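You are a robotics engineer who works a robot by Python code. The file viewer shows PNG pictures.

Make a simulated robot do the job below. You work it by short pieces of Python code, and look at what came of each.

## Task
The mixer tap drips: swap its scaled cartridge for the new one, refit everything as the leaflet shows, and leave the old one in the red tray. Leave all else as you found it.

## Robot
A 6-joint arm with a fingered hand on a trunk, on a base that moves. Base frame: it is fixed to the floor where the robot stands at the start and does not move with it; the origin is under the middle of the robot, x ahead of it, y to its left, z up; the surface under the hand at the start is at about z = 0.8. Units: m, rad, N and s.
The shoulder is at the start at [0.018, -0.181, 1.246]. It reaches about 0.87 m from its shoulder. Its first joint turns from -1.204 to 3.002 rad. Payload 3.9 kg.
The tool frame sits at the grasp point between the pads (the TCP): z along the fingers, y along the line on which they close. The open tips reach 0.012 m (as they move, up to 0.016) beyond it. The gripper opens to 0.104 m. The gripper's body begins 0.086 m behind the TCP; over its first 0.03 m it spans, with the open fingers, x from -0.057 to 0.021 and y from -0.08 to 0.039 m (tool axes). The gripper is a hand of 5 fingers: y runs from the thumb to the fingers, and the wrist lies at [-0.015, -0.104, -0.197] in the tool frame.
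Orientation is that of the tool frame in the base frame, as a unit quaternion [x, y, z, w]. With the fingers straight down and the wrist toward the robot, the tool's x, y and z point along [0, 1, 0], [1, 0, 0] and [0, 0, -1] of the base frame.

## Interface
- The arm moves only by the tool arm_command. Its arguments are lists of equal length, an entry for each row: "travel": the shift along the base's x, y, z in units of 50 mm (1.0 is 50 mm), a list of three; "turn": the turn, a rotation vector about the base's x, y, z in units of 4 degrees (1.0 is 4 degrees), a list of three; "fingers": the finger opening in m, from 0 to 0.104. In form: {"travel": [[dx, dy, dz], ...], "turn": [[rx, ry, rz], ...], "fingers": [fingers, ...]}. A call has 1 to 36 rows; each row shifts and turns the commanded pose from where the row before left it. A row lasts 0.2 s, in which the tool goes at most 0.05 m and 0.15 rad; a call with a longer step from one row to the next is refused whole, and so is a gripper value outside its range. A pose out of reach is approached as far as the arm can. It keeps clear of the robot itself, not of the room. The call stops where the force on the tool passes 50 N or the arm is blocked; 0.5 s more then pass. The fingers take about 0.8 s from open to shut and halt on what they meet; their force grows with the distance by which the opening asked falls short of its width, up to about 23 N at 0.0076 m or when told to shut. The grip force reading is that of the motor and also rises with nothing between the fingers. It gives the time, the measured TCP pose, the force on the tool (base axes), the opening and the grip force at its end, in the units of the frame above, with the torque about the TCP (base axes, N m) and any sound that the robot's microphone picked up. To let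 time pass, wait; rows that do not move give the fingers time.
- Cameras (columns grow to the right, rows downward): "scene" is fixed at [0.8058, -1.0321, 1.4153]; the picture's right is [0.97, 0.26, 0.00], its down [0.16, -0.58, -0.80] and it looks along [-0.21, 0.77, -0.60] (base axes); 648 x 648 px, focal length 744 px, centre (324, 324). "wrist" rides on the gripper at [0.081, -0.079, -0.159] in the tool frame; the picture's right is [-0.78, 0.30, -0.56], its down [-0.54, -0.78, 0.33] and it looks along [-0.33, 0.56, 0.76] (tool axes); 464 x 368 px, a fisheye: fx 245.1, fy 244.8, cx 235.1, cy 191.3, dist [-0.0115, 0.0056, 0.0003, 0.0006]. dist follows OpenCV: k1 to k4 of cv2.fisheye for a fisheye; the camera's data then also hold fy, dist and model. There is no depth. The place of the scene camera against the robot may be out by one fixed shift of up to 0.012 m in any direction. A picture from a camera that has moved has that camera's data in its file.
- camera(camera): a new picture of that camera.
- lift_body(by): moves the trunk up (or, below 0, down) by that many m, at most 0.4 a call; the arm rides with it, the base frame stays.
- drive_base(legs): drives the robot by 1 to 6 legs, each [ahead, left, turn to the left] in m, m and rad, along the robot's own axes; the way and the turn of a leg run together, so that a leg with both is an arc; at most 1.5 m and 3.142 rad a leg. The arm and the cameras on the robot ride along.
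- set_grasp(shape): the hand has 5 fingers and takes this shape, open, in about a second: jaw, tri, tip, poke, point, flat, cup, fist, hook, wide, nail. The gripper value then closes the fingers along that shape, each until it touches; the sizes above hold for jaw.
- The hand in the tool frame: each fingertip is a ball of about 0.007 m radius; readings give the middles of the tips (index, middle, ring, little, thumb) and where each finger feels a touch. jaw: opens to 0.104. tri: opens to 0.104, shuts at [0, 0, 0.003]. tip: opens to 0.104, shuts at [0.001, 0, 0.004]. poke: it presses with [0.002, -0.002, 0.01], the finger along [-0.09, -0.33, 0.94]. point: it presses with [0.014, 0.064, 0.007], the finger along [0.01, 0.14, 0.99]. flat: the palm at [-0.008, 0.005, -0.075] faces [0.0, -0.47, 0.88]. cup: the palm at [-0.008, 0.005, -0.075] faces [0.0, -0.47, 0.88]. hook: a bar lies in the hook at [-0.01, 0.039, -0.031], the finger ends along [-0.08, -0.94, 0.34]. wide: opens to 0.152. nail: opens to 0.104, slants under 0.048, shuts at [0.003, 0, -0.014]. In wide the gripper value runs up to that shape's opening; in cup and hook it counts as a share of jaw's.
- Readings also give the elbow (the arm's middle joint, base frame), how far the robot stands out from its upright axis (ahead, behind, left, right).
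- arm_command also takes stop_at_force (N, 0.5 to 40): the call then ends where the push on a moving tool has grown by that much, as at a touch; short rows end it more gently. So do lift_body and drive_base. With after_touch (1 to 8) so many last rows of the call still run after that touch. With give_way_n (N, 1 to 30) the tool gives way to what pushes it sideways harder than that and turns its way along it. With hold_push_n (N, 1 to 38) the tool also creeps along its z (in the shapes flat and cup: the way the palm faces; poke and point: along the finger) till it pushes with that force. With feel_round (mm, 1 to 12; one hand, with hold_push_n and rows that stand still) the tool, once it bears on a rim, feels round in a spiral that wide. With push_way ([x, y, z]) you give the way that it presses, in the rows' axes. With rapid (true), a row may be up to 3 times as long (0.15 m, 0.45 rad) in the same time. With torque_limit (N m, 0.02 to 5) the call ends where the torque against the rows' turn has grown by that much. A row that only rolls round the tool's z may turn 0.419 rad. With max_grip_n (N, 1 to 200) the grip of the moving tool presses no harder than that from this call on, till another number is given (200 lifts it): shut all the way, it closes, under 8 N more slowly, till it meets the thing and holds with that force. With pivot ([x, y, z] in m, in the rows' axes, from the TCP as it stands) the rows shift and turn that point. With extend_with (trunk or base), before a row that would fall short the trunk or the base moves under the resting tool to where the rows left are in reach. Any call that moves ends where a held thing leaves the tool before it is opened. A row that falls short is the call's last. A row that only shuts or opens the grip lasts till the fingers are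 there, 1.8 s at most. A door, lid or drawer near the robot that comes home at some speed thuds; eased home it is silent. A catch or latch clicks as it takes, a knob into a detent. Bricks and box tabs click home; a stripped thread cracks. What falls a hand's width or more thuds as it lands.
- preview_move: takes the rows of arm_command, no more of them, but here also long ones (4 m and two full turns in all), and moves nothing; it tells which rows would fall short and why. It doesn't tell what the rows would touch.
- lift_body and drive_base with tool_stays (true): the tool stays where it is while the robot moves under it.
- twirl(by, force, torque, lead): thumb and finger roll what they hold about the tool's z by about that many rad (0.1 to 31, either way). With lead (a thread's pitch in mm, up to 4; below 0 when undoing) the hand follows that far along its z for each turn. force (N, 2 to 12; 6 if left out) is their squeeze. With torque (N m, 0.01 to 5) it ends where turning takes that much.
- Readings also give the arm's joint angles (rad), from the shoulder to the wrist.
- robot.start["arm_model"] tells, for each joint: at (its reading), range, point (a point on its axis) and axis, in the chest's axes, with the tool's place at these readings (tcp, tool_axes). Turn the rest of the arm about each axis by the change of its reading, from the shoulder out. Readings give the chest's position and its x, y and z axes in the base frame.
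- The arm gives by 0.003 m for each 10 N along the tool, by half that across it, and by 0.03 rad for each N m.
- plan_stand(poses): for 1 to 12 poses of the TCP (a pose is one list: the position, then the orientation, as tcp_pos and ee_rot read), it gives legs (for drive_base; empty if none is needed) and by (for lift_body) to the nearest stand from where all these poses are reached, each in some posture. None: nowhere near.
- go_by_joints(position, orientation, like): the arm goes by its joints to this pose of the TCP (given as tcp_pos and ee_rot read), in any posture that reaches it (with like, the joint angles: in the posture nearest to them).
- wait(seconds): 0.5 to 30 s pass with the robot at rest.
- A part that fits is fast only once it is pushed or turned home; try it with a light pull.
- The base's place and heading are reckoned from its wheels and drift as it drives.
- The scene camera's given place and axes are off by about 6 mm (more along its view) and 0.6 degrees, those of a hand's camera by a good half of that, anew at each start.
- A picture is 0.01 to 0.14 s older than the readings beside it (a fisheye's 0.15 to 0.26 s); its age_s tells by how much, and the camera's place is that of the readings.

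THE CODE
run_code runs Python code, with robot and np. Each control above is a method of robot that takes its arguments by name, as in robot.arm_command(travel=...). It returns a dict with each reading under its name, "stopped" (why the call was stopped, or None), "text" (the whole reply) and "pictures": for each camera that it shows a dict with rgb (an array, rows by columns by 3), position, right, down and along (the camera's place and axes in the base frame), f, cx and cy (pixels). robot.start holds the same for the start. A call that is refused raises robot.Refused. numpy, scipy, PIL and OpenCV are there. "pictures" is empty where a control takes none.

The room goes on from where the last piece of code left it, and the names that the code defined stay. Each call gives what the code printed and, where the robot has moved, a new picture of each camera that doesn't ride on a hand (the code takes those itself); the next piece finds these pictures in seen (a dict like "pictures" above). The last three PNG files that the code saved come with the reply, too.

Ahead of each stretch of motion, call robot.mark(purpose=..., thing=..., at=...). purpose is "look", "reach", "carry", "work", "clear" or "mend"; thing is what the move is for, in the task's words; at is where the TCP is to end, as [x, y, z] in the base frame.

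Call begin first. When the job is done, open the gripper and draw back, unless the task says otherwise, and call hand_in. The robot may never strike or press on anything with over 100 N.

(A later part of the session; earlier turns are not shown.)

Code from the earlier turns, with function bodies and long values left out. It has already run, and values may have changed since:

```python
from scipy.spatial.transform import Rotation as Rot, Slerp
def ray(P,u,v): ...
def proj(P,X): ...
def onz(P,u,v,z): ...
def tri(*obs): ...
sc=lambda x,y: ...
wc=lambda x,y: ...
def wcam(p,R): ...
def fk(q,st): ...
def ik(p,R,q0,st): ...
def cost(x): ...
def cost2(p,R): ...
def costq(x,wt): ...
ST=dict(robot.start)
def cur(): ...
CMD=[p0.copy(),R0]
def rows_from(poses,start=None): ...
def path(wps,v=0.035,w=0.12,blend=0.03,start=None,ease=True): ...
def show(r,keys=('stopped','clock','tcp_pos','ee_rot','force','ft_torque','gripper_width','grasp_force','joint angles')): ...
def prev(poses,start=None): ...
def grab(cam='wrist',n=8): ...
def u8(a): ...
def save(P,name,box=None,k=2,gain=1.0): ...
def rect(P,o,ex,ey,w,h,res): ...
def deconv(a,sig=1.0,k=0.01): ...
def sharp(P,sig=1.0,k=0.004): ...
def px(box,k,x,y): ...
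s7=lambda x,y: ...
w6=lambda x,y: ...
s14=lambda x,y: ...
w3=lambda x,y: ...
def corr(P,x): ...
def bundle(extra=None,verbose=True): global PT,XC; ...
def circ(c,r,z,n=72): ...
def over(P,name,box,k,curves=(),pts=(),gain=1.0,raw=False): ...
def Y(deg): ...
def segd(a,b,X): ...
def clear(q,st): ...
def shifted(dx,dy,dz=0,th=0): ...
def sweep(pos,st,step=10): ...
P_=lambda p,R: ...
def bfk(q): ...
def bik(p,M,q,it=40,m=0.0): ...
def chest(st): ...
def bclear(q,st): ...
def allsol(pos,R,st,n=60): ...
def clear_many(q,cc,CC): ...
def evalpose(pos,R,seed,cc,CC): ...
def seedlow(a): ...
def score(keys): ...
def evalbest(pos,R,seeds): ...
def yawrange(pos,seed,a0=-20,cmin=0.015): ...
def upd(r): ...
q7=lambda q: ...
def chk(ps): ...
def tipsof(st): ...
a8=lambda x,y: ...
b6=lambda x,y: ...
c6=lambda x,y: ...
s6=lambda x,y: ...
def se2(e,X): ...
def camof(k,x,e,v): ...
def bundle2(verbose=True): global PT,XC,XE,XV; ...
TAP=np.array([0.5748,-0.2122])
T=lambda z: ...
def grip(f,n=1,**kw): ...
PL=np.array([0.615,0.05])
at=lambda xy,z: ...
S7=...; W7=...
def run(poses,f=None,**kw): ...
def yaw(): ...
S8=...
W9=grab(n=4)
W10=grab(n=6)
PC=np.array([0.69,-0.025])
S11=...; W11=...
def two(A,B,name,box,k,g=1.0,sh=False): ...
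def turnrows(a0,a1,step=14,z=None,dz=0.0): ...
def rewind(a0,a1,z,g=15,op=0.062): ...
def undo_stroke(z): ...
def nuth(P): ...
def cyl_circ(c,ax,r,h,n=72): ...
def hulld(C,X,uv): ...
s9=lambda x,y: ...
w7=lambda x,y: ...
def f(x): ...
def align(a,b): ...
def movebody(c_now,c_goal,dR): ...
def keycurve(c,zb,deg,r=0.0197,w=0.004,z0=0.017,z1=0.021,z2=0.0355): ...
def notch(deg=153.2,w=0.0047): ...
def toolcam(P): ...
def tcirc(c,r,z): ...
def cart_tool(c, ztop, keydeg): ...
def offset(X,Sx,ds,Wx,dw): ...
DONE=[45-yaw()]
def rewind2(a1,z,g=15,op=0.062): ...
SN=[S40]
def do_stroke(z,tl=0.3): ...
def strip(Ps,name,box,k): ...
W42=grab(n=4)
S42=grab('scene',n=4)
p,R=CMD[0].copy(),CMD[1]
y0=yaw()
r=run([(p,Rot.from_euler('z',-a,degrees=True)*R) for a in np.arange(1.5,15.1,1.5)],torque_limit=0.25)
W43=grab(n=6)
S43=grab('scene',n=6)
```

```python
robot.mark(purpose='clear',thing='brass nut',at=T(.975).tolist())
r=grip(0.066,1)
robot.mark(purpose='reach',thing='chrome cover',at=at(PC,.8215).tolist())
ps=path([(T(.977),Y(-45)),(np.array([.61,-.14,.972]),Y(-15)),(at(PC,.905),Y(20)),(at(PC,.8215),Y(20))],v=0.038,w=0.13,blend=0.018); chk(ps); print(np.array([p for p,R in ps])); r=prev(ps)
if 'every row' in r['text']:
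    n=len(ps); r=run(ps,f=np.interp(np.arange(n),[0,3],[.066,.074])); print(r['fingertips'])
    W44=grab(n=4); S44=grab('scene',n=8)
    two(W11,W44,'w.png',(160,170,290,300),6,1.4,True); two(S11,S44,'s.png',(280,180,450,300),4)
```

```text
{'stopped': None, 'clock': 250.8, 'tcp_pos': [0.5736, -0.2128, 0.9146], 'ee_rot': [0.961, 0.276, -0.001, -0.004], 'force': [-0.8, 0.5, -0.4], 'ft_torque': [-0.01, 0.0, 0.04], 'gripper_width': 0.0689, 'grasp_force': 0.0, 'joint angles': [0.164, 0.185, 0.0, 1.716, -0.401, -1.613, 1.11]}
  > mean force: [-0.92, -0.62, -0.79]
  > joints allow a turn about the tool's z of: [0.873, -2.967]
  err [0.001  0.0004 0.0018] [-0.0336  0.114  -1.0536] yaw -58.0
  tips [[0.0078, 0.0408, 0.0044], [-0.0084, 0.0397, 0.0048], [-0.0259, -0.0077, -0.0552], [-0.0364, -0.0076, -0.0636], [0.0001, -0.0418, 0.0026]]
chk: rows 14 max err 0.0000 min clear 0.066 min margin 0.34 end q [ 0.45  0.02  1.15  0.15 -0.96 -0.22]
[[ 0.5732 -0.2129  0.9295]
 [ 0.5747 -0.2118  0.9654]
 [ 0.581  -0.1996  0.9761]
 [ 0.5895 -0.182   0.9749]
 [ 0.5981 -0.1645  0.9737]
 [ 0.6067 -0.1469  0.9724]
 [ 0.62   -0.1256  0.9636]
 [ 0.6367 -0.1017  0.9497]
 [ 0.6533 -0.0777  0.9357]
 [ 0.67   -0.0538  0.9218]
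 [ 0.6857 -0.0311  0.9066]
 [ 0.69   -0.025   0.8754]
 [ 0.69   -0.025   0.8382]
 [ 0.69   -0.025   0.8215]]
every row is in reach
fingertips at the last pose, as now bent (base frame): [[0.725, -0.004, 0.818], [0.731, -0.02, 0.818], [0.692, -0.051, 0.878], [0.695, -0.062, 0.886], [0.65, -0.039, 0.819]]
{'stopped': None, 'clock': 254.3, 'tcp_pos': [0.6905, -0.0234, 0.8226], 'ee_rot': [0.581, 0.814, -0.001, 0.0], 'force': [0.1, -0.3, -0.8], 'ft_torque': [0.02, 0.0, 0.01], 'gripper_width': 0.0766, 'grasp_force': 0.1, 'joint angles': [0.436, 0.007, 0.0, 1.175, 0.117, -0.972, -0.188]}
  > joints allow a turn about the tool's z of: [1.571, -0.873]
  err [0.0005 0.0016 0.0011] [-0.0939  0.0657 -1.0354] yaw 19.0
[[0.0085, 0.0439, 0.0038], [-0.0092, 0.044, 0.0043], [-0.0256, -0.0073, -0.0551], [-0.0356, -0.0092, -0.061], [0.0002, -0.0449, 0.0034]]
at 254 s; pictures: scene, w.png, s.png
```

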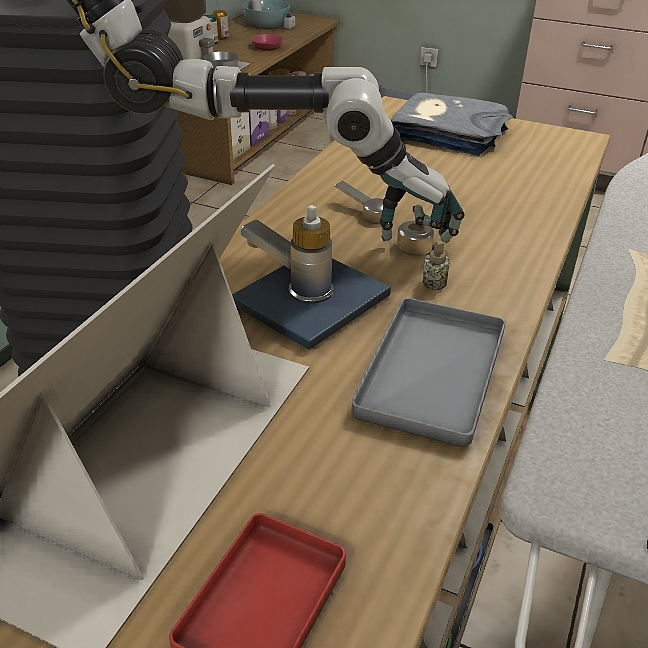

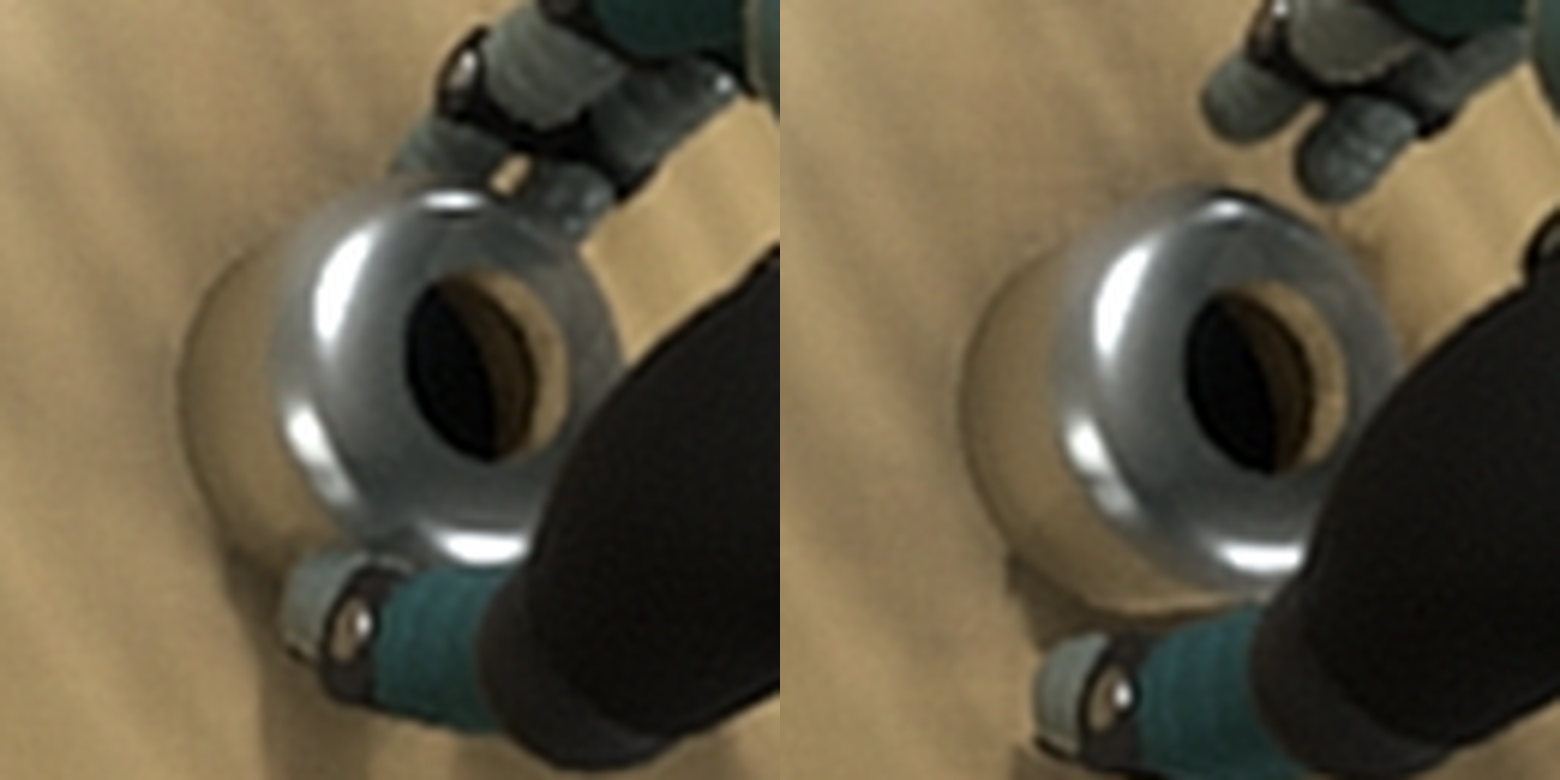

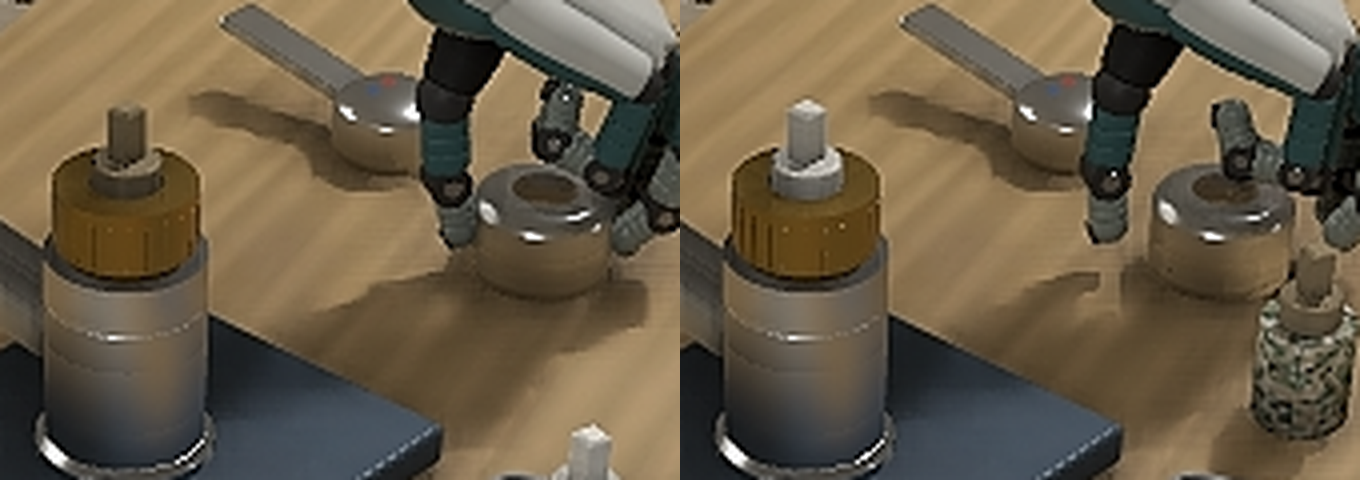

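```python
CMD[:]=[np.array([.6908,-.0240,.8225]),Y(19)]
r=run([(at(PC,.8215),Y(20))]*3,f=[.066,0,0],max_grip_n=20); print(r['fingertips'])
W45=grab(n=4)
robot.mark(purpose='carry',thing='chrome cover',at=T(.916).tolist())
ps=path([(at(PC,.905),Y(20)),(np.array([.615,-.145,.982]),Y(20)),(T(.986),Y(20)),(T(.950),Y(20))],v=0.036,blend=0.014); chk(ps); print(np.array([p for p,R in ps]))
r=run(ps); print(r['fingertips'])
W46=grab(n=6); S46=grab('scene',n=6); ST46=dict(ST)
cs=[circ(TAP,.0275,.931),circ(TAP,.0125,.9635),circ(TAP,.024,.899),circ(TAP,.0275,.897),circ(TAP,.0064,.947)]
over(S46,'s.png',(275,170,350,270),12,cs); over(sharp(W46,1,.01),'w.png',(170,190,280,290),10,cs,gain=1.4); two(W10,W46,'w2.png',(170,170,290,300),6,1.4,True)
```

```text
{'stopped': None, 'clock': 256.2, 'tcp_pos': [0.6905, -0.0238, 0.8202], 'ee_rot': [0.575, 0.818, -0.001, -0.001], 'force': [-1.4, 0.8, 0.5], 'ft_torque': [0.01, 0.0, -0.03], 'gripper_width': 0.0478, 'grasp_force': 20.1, 'joint angles': [0.44, 0.016, 0.0, 1.169, 0.14, -0.976, -0.213]}
  > mean force: [-0.13, 0.21, 0.16]
  > touch: [[0.007, 0.0229, 0.004], [-0.0068, 0.0228, 0.0037], -, -, [-0.0006, -0.0318, 0.0034]]
  > joints allow a turn about the tool's z of: [1.571, -0.873]
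  err [ 0.0005  0.0012 -0.0013] [-0.0281  0.1596 -0.2094] yaw 19.8
[[0.0091, 0.0276, 0.0036], [-0.0088, 0.0269, 0.0041], [-0.0248, -0.0066, -0.056], [-0.0358, -0.0076, -0.062], [0.0008, -0.0365, 0.0032]]
chk: rows 12 max err 0.0000 min clear 0.067 min margin 0.42 end q [-0.07  0.81  1.96  0.75 -1.12  0.12]
[[ 0.69   -0.025   0.8363]
 [ 0.69   -0.025   0.8693]
 [ 0.6888 -0.027   0.9008]
 [ 0.676  -0.0474  0.9194]
 [ 0.6606 -0.072   0.9351]
 [ 0.6453 -0.0965  0.9509]
 [ 0.63   -0.121   0.9666]
 [ 0.6144 -0.1461  0.9805]
 [ 0.5977 -0.1739  0.9837]
 [ 0.581  -0.2019  0.9851]
 [ 0.5748 -0.2122  0.9648]
 [ 0.5748 -0.2122  0.95  ]]
{'stopped': None, 'clock': 259.2, 'tcp_pos': [0.5729, -0.2113, 0.9487], 'ee_rot': [0.575, 0.818, 0.0, -0.001], 'force': [-0.1, -0.7, -0.2], 'ft_torque': [0.02, 0.01, -0.01], 'gripper_width': 0.0428, 'grasp_force': 19.6, 'joint angles': [-0.072, 0.798, 0.0, 1.976, 0.735, -1.141, 0.131]}
  > touch: [[0.007, 0.0232, 0.0038], [-0.0087, 0.0222, 0.0038], -, -, [-0.0001, -0.0302, 0.0031]]
  > joints allow a turn about the tool's z of: [2.094, -1.571]
  err [-0.0019  0.0009 -0.0013] [ 0.0657  0.0939 -0.2094] yaw 19.8
[[0.0086, 0.0255, 0.0049], [-0.0096, 0.0247, 0.0041], [-0.0249, -0.0048, -0.0648], [-0.0372, -0.0061, -0.0712], [0.0009, -0.0364, 0.0027]]
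at 259 s; pictures: scene, s.png, w.png, w2.png
```

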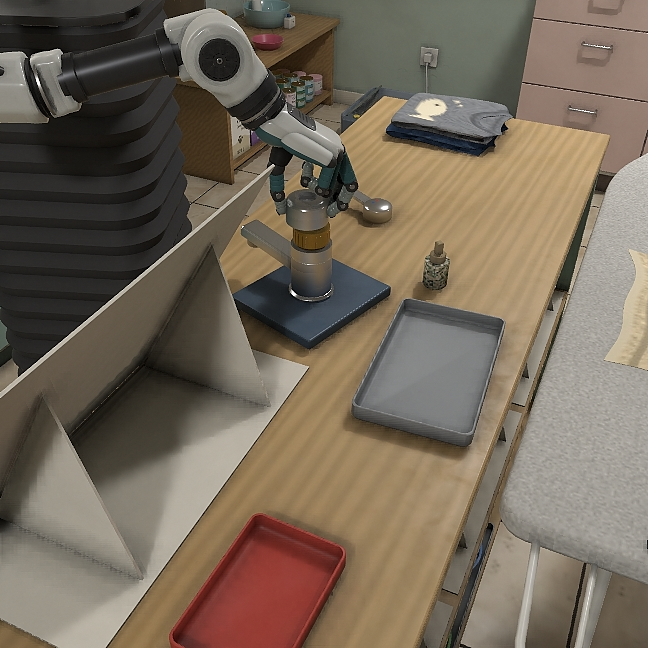

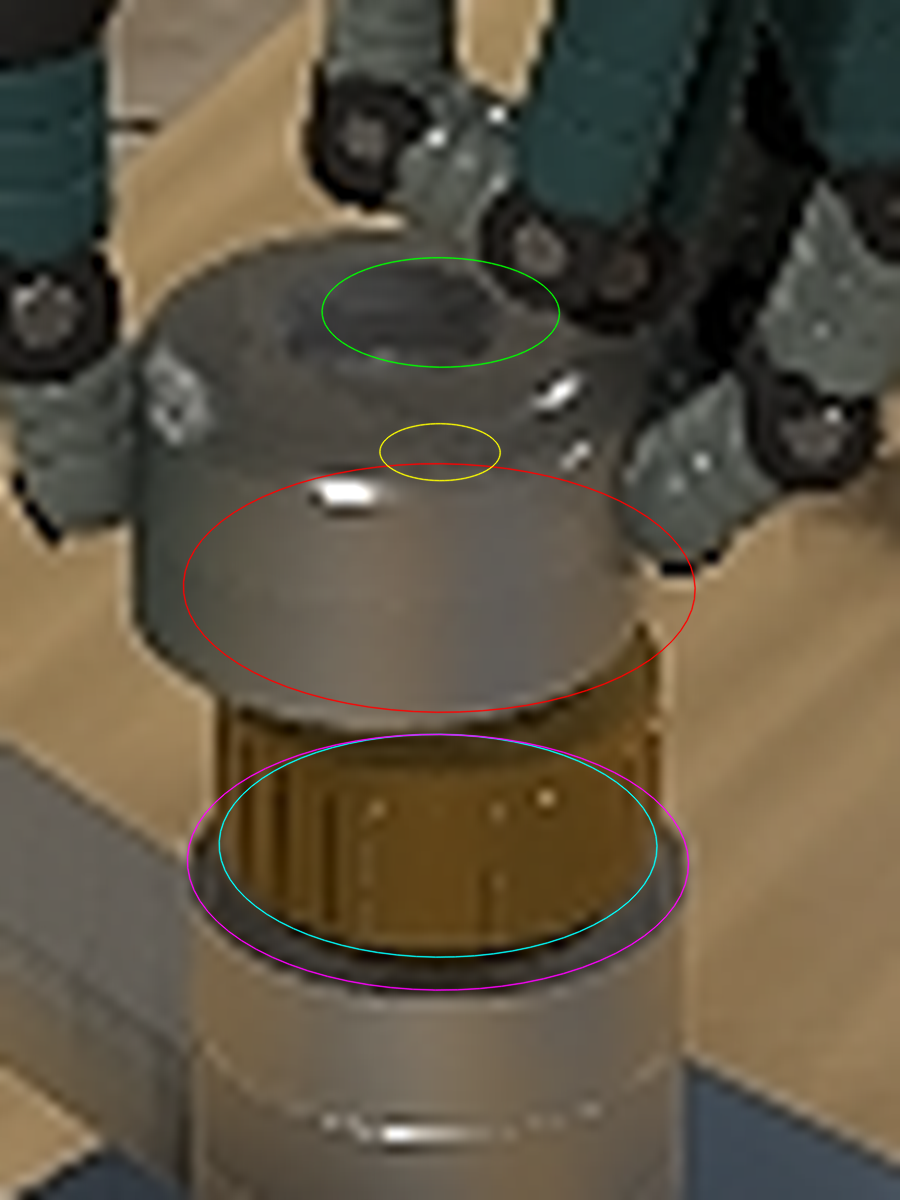

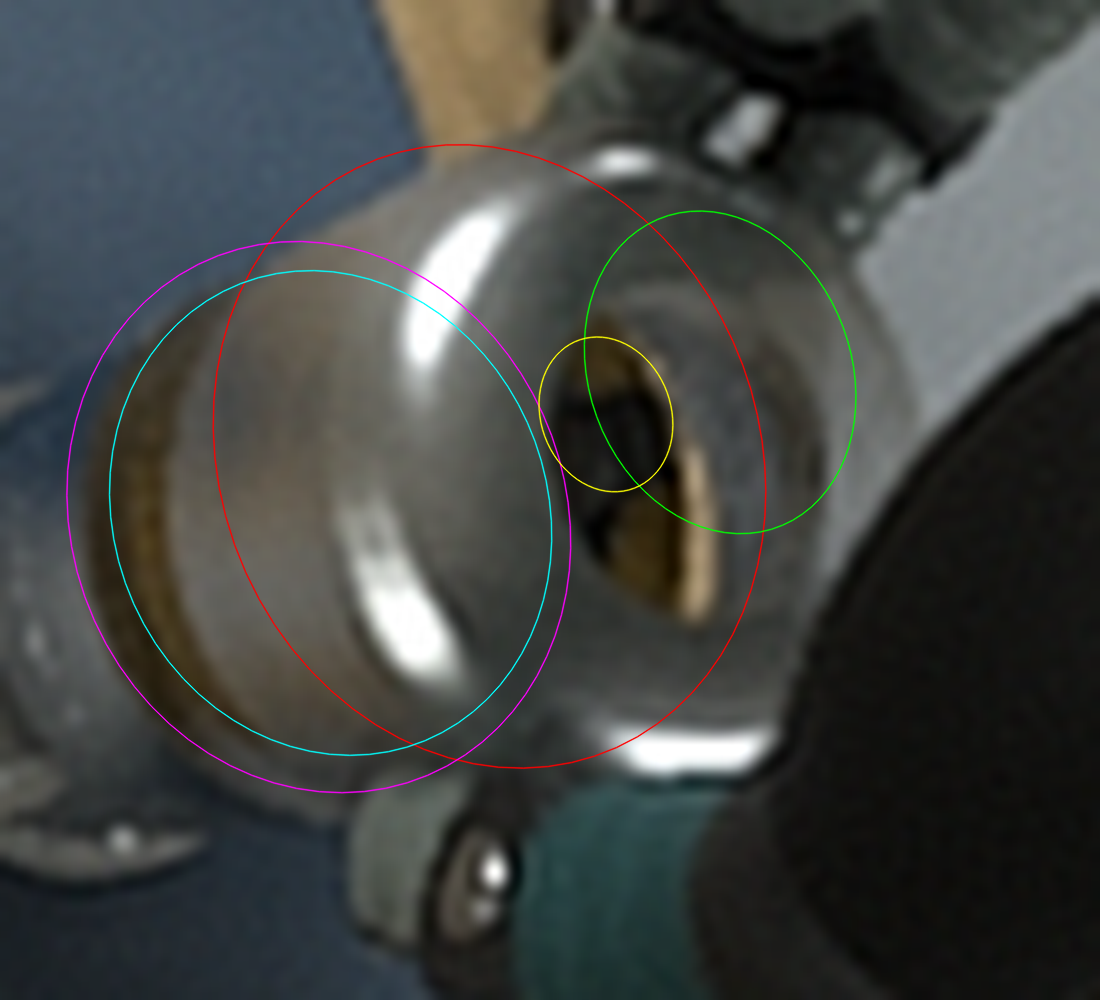

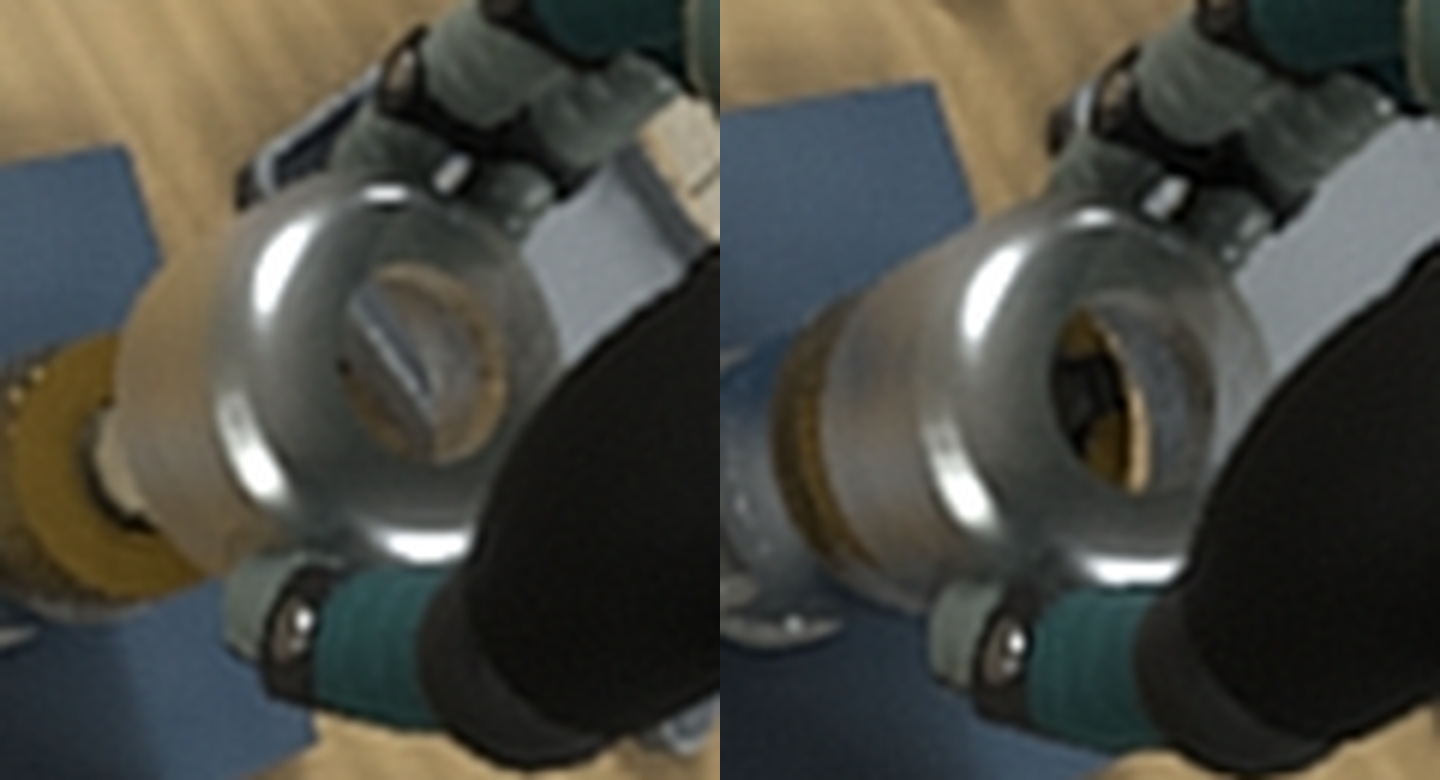

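```python
d=offset(T(.95),S46,np.array([-49,17])/12,W46,np.array([-46,55])/10)
o=np.array([-d[0],-d[1],0]); 
ps=[(T(.947)+o*.6,Y(20)),(T(.944)+o,Y(20))]
r=run(ps)
W47=grab(n=6); S47=grab('scene',n=6)
cs=[circ(TAP,.0275,.9235),circ(TAP,.0125,.956),circ(TAP,.024,.899),circ(TAP,.0275,.897),circ(TAP,.0064,.947)]
over(S47,'s.png',(275,170,350,270),12,cs); over(sharp(W47,1,.01),'w.png',(170,190,280,290),10,cs,gain=1.4);
```

```text
offset [-0.0052 -0.0008 -0.0024] [ 0.01 -0.   -0.    0.01]
{'stopped': None, 'clock': 259.9, 'tcp_pos': [0.5798, -0.2112, 0.9444], 'ee_rot': [0.575, 0.818, 0.0, -0.001], 'force': [-0.1, -0.2, -1.0], 'ft_torque': [-0.05, 0.04, 0.03], 'gripper_width': 0.0428, 'grasp_force': 20.1, 'joint angles': [-0.045, 0.757, 0.0, 1.943, 0.721, -1.154, 0.096]}
  > touch: [[0.0069, 0.0229, 0.0039], [-0.0078, 0.022, 0.004], -, -, [0.0004, -0.0311, 0.0033]]
  > joints allow a turn about the tool's z of: [2.094, -1.571]
  err [-0.0002  0.0002  0.0004] [ 0.0657  0.0939 -0.2094] yaw 19.8
at 260 s; pictures: scene, s.png, w.png
```

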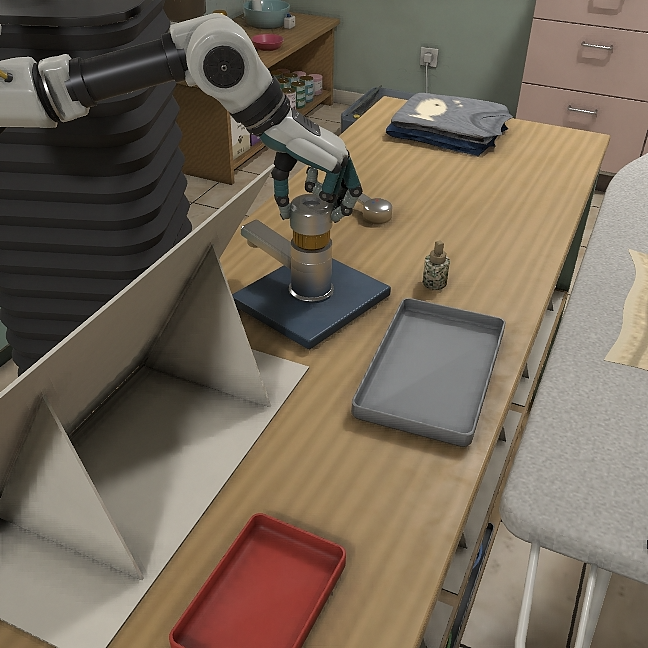

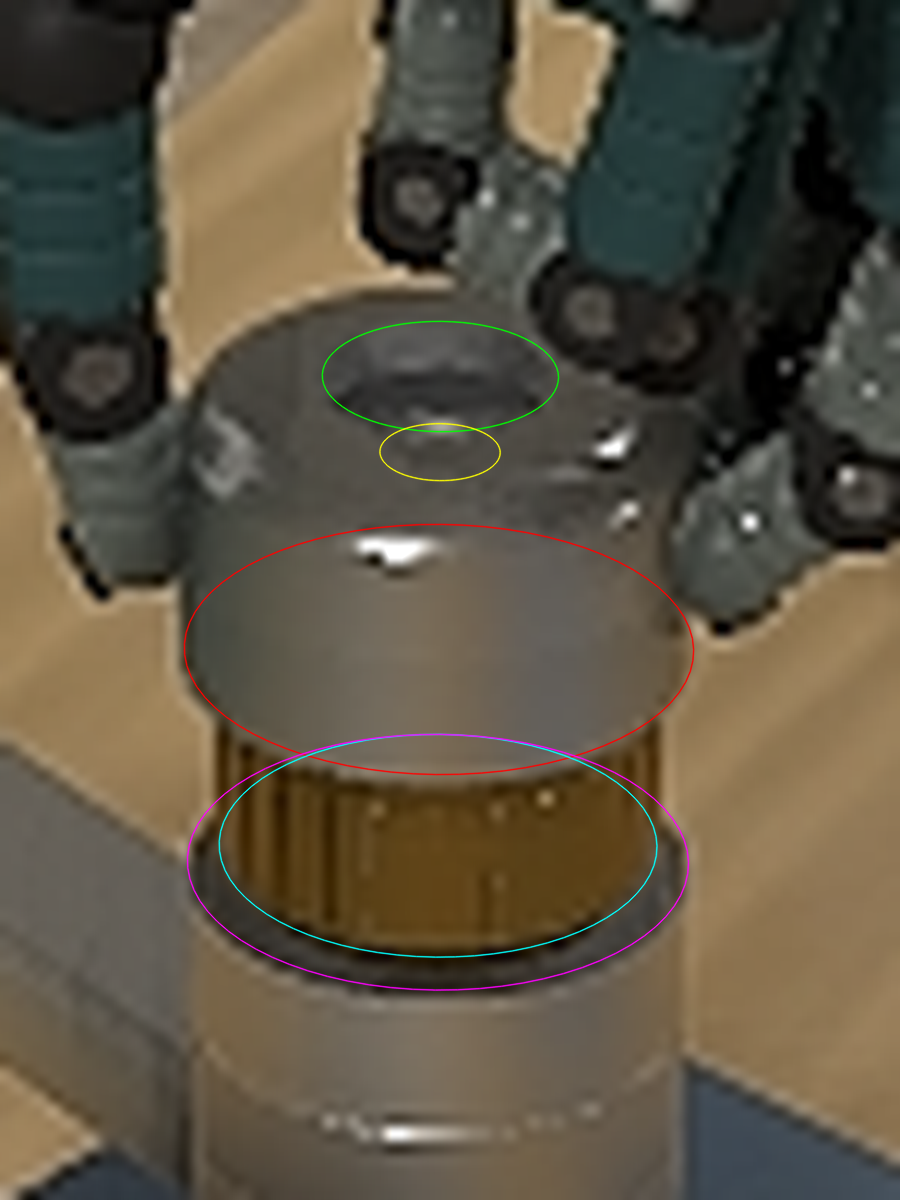

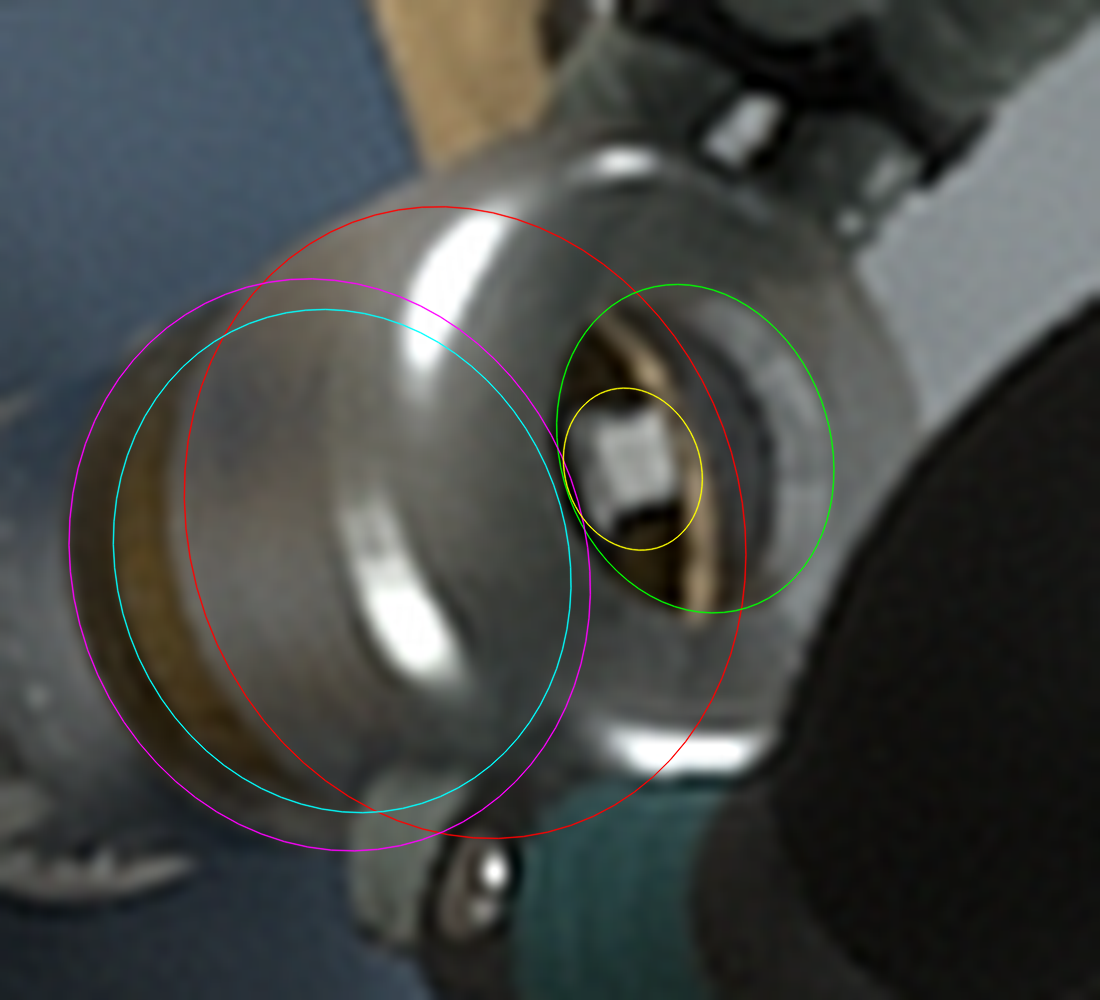

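```python
robot.mark(purpose='work',thing='chrome cover',at=(T(.917)+o).tolist())
p=CMD[0].copy()
r=run([(p-[0,0,d],Y(20)) for d in np.linspace(0,.028,9)[1:]],stop_at_force=6)
print('down',p[2]-cur()[0][2])
if p[2]-cur()[0][2]>0.015:
    p2=CMD[0].copy()
    r=run([(p2-[0,0,d],Y(20)) for d in np.linspace(0,.012,7)[1:]],stop_at_force=18); print(r['fingertips'])
W48=grab(n=6); S48=grab('scene',n=6)
two(S8,S48,'s.png',(275,190,350,290),9); two(W9,W48,'w.png',(170,170,290,300),6,1.4,True)
```

```text
{'stopped': None, 'clock': 261.9, 'tcp_pos': [0.579, -0.2114, 0.9167], 'ee_rot': [0.575, 0.818, -0.001, 0.0], 'force': [0.8, 1.1, 2.7], 'ft_torque': [0.0, 0.03, 0.02], 'gripper_width': 0.0422, 'grasp_force': 19.8, 'joint angles': [-0.042, 0.695, 0.0, 1.881, 0.686, -1.121, 0.033]}
  > touch: [[0.0068, 0.0224, 0.0044], [-0.0075, 0.0218, 0.0034], -, -, [0.0004, -0.0311, 0.0028]]
  > joints allow a turn about the tool's z of: [2.269, -1.571]
  err [-0.001   0.      0.0007] [-0.0939  0.0657 -0.2094] yaw 19.8
down 0.02729999999999999
{'stopped': "stopped in row 6: the force on the tool changed by as much as was asked; the commanded pose now lies on the row's line, as far along as the tool got", 'clock': 264.2, 'tcp_pos': [0.5806, -0.2109, 0.9154], 'ee_rot': [0.572, 0.82, 0.002, 0.004], 'force': [-2.0, 1.0, 5.2], 'ft_torque': [-0.01, 0.02, -0.05], 'gripper_width': 0.0425, 'grasp_force': 19.8, 'joint angles': [-0.045, 0.689, 0.0, 1.876, 0.682, -1.105, 0.024]}
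  > touch: [[0.0066, 0.0219, 0.0034], [-0.0076, 0.0197, 0.0032], -, -, [0.0002, -0.0329, 0.0024]]
  > joints allow a turn about the tool's z of: [2.269, -1.571]
  > heard: snap
  > stopped in row 6: the force on the tool changed by as much as was asked; the commanded pose now lies on the row's line, as far along as the tool got
  err [0.0006 0.0005 0.0114] [-0.0752 -0.507   0.2038] yaw 20.2
[[0.0089, 0.0255, 0.0045], [-0.0093, 0.0243, 0.003], [-0.025, -0.0034, -0.0666], [-0.0372, -0.0061, -0.0712], [0.0, -0.0383, 0.0034]]
at 264 s; pictures: scene, s.png, w.png
```

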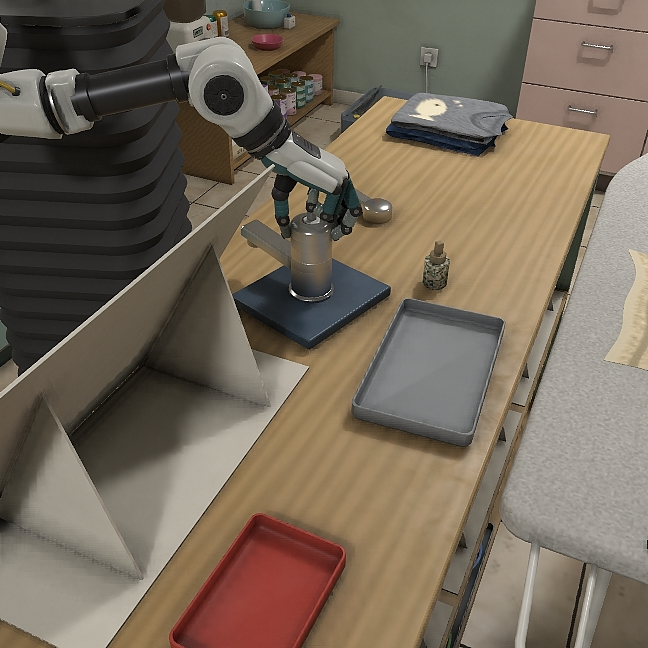

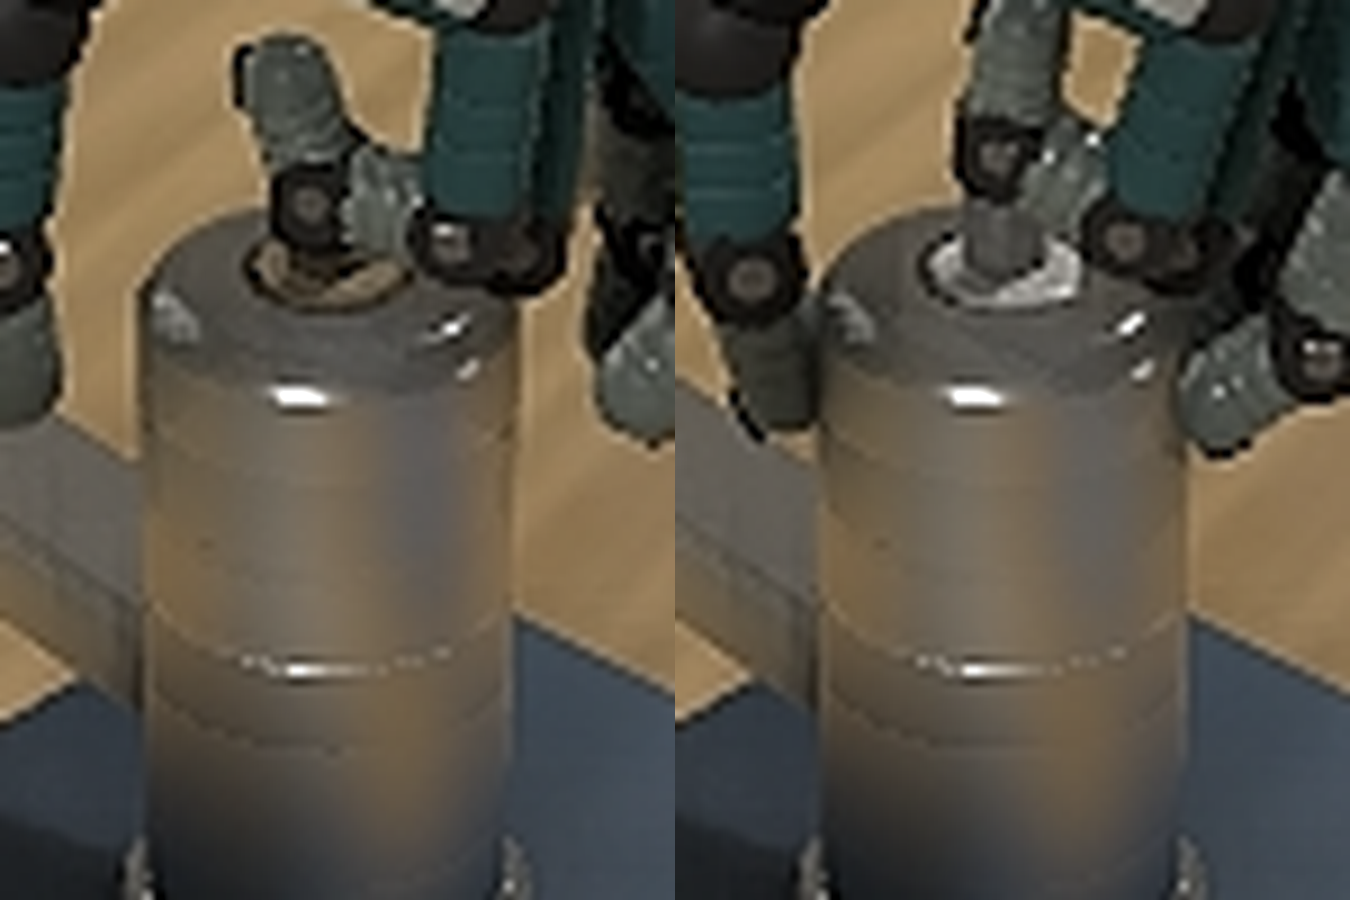

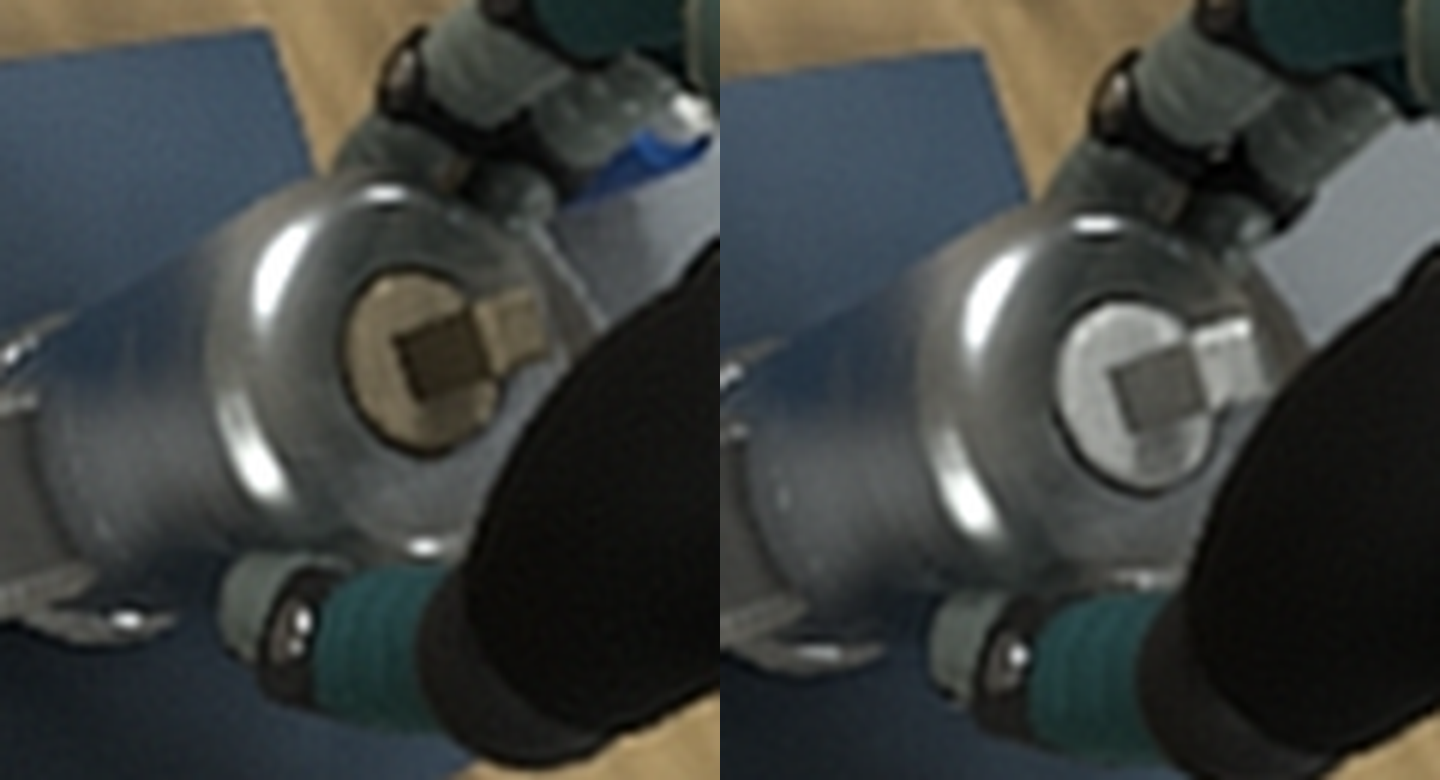

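```python
z0=cur()[0][2]
r=run([(CMD[0].copy(),CMD[1])]*4,hold_push_n=2.5,push_way=[0,0,1]); print('rise',cur()[0][2]-z0)
if cur()[0][2]-z0<0.005 and 'pop' not in r['text']:
    robot.mark(purpose='clear',thing='chrome cover',at=T(.98).tolist())
    r=grip(0.078,1); CMD[0]=(cur()[0]+CMD[0])/2
    robot.mark(purpose='reach',thing='tap lever',at=at(PL,.8175).tolist())
    ps=path([(np.r_[CMD[0][:2],.982],Y(22)),(np.array([.588,-.125,.978]),Y(38)),(at(PL,.885),Y(63.2)),(at(PL,.8175),Y(63.2))],v=0.04,blend=0.018); chk(ps); r=prev(ps)
    if 'every row' in r['text']:
        n=len(ps); r=run(ps,f=np.interp(np.arange(n),[0,3,7],[.078,.078,.064])); print(r['fingertips'])
        W49=grab(n=4); S49=grab('scene',n=8)
        two(W7,W49,'w.png',(130,140,290,300),5,1.4,True); two(S7,S49,'s.png',(280,160,420,300),5)
```

```text
{'stopped': None, 'clock': 265.4, 'tcp_pos': [0.5793, -0.2113, 0.9159], 'ee_rot': [0.572, 0.82, 0.001, 0.002], 'force': [-0.3, 1.2, -4.7], 'ft_torque': [0.0, -0.11, -0.04], 'gripper_width': 0.0426, 'grasp_force': 20.4, 'joint angles': [-0.047, 0.693, 0.0, 1.883, 0.684, -1.115, 0.03]}
  > mean force: [-0.91, 1.92, -3.24]
  > touch: [[0.0069, 0.0222, 0.0041], [-0.0078, 0.0209, 0.0044], -, -, [0.0001, -0.0319, 0.0034]]
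  > joints allow a turn about the tool's z of: [2.269, -1.571]
  err [-0.0007  0.0001  0.0005] [-0.0376 -0.2535  0.2038] yaw 20.2
rise 0.000500000000000056
{'stopped': None, 'clock': 267.3, 'tcp_pos': [0.5799, -0.2116, 0.9162], 'ee_rot': [0.573, 0.82, 0.0, 0.0], 'force': [0.4, 0.0, 0.2], 'ft_torque': [-0.02, 0.02, 0.02], 'gripper_width': 0.0789, 'grasp_force': 0.1, 'joint angles': [-0.042, 0.693, 0.0, 1.881, 0.684, -1.121, 0.03]}
  > mean force: [-0.34, -0.03, -0.92]
  > joints allow a turn about the tool's z of: [2.269, -1.571]
  err [-0.0001 -0.0002  0.0003] [0.     0.     0.1098] yaw 20.1
  tips [[0.009, 0.0468, 0.0043], [-0.008, 0.0456, 0.0041], [-0.0258, -0.0077, -0.0554], [-0.0365, -0.0079, -0.0615], [-0.0003, -0.048, 0.0035]]
chk: rows 12 max err 0.0000 min clear 0.060 min margin 0.37 end q [ 0.39 -0.02  1.3   0.5  -1.3  -0.96]
every row is in reach
fingertips at the last pose, as now bent (base frame): [[0.628, 0.096, 0.815], [0.643, 0.087, 0.815], [0.634, 0.031, 0.875], [0.643, 0.026, 0.881], [0.594, 0.008, 0.816]]
{'stopped': None, 'clock': 270.7, 'tcp_pos': [0.6177, 0.0502, 0.8196], 'ee_rot': [0.233, 0.973, 0.001, -0.001], 'force': [0.3, -0.3, -1.0], 'ft_torque': [-0.01, 0.01, -0.01], 'gripper_width': 0.0642, 'grasp_force': 0.1, 'joint angles': [0.389, -0.024, 0.0, 1.316, 0.494, -1.309, -0.951]}
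  > joints allow a turn about the tool's z of: [0.524, -0.873]
  err [0.0027 0.0002 0.0021] [ 0.138   0.0849 -0.1336] yaw 63.1
[[0.0088, 0.039, 0.0038], [-0.0082, 0.0401, 0.0043], [-0.0251, -0.0069, -0.0542], [-0.0376, -0.008, -0.0623], [0.0, -0.0399, 0.0026]]
at 271 s; pictures: scene, w.png, s.png
```

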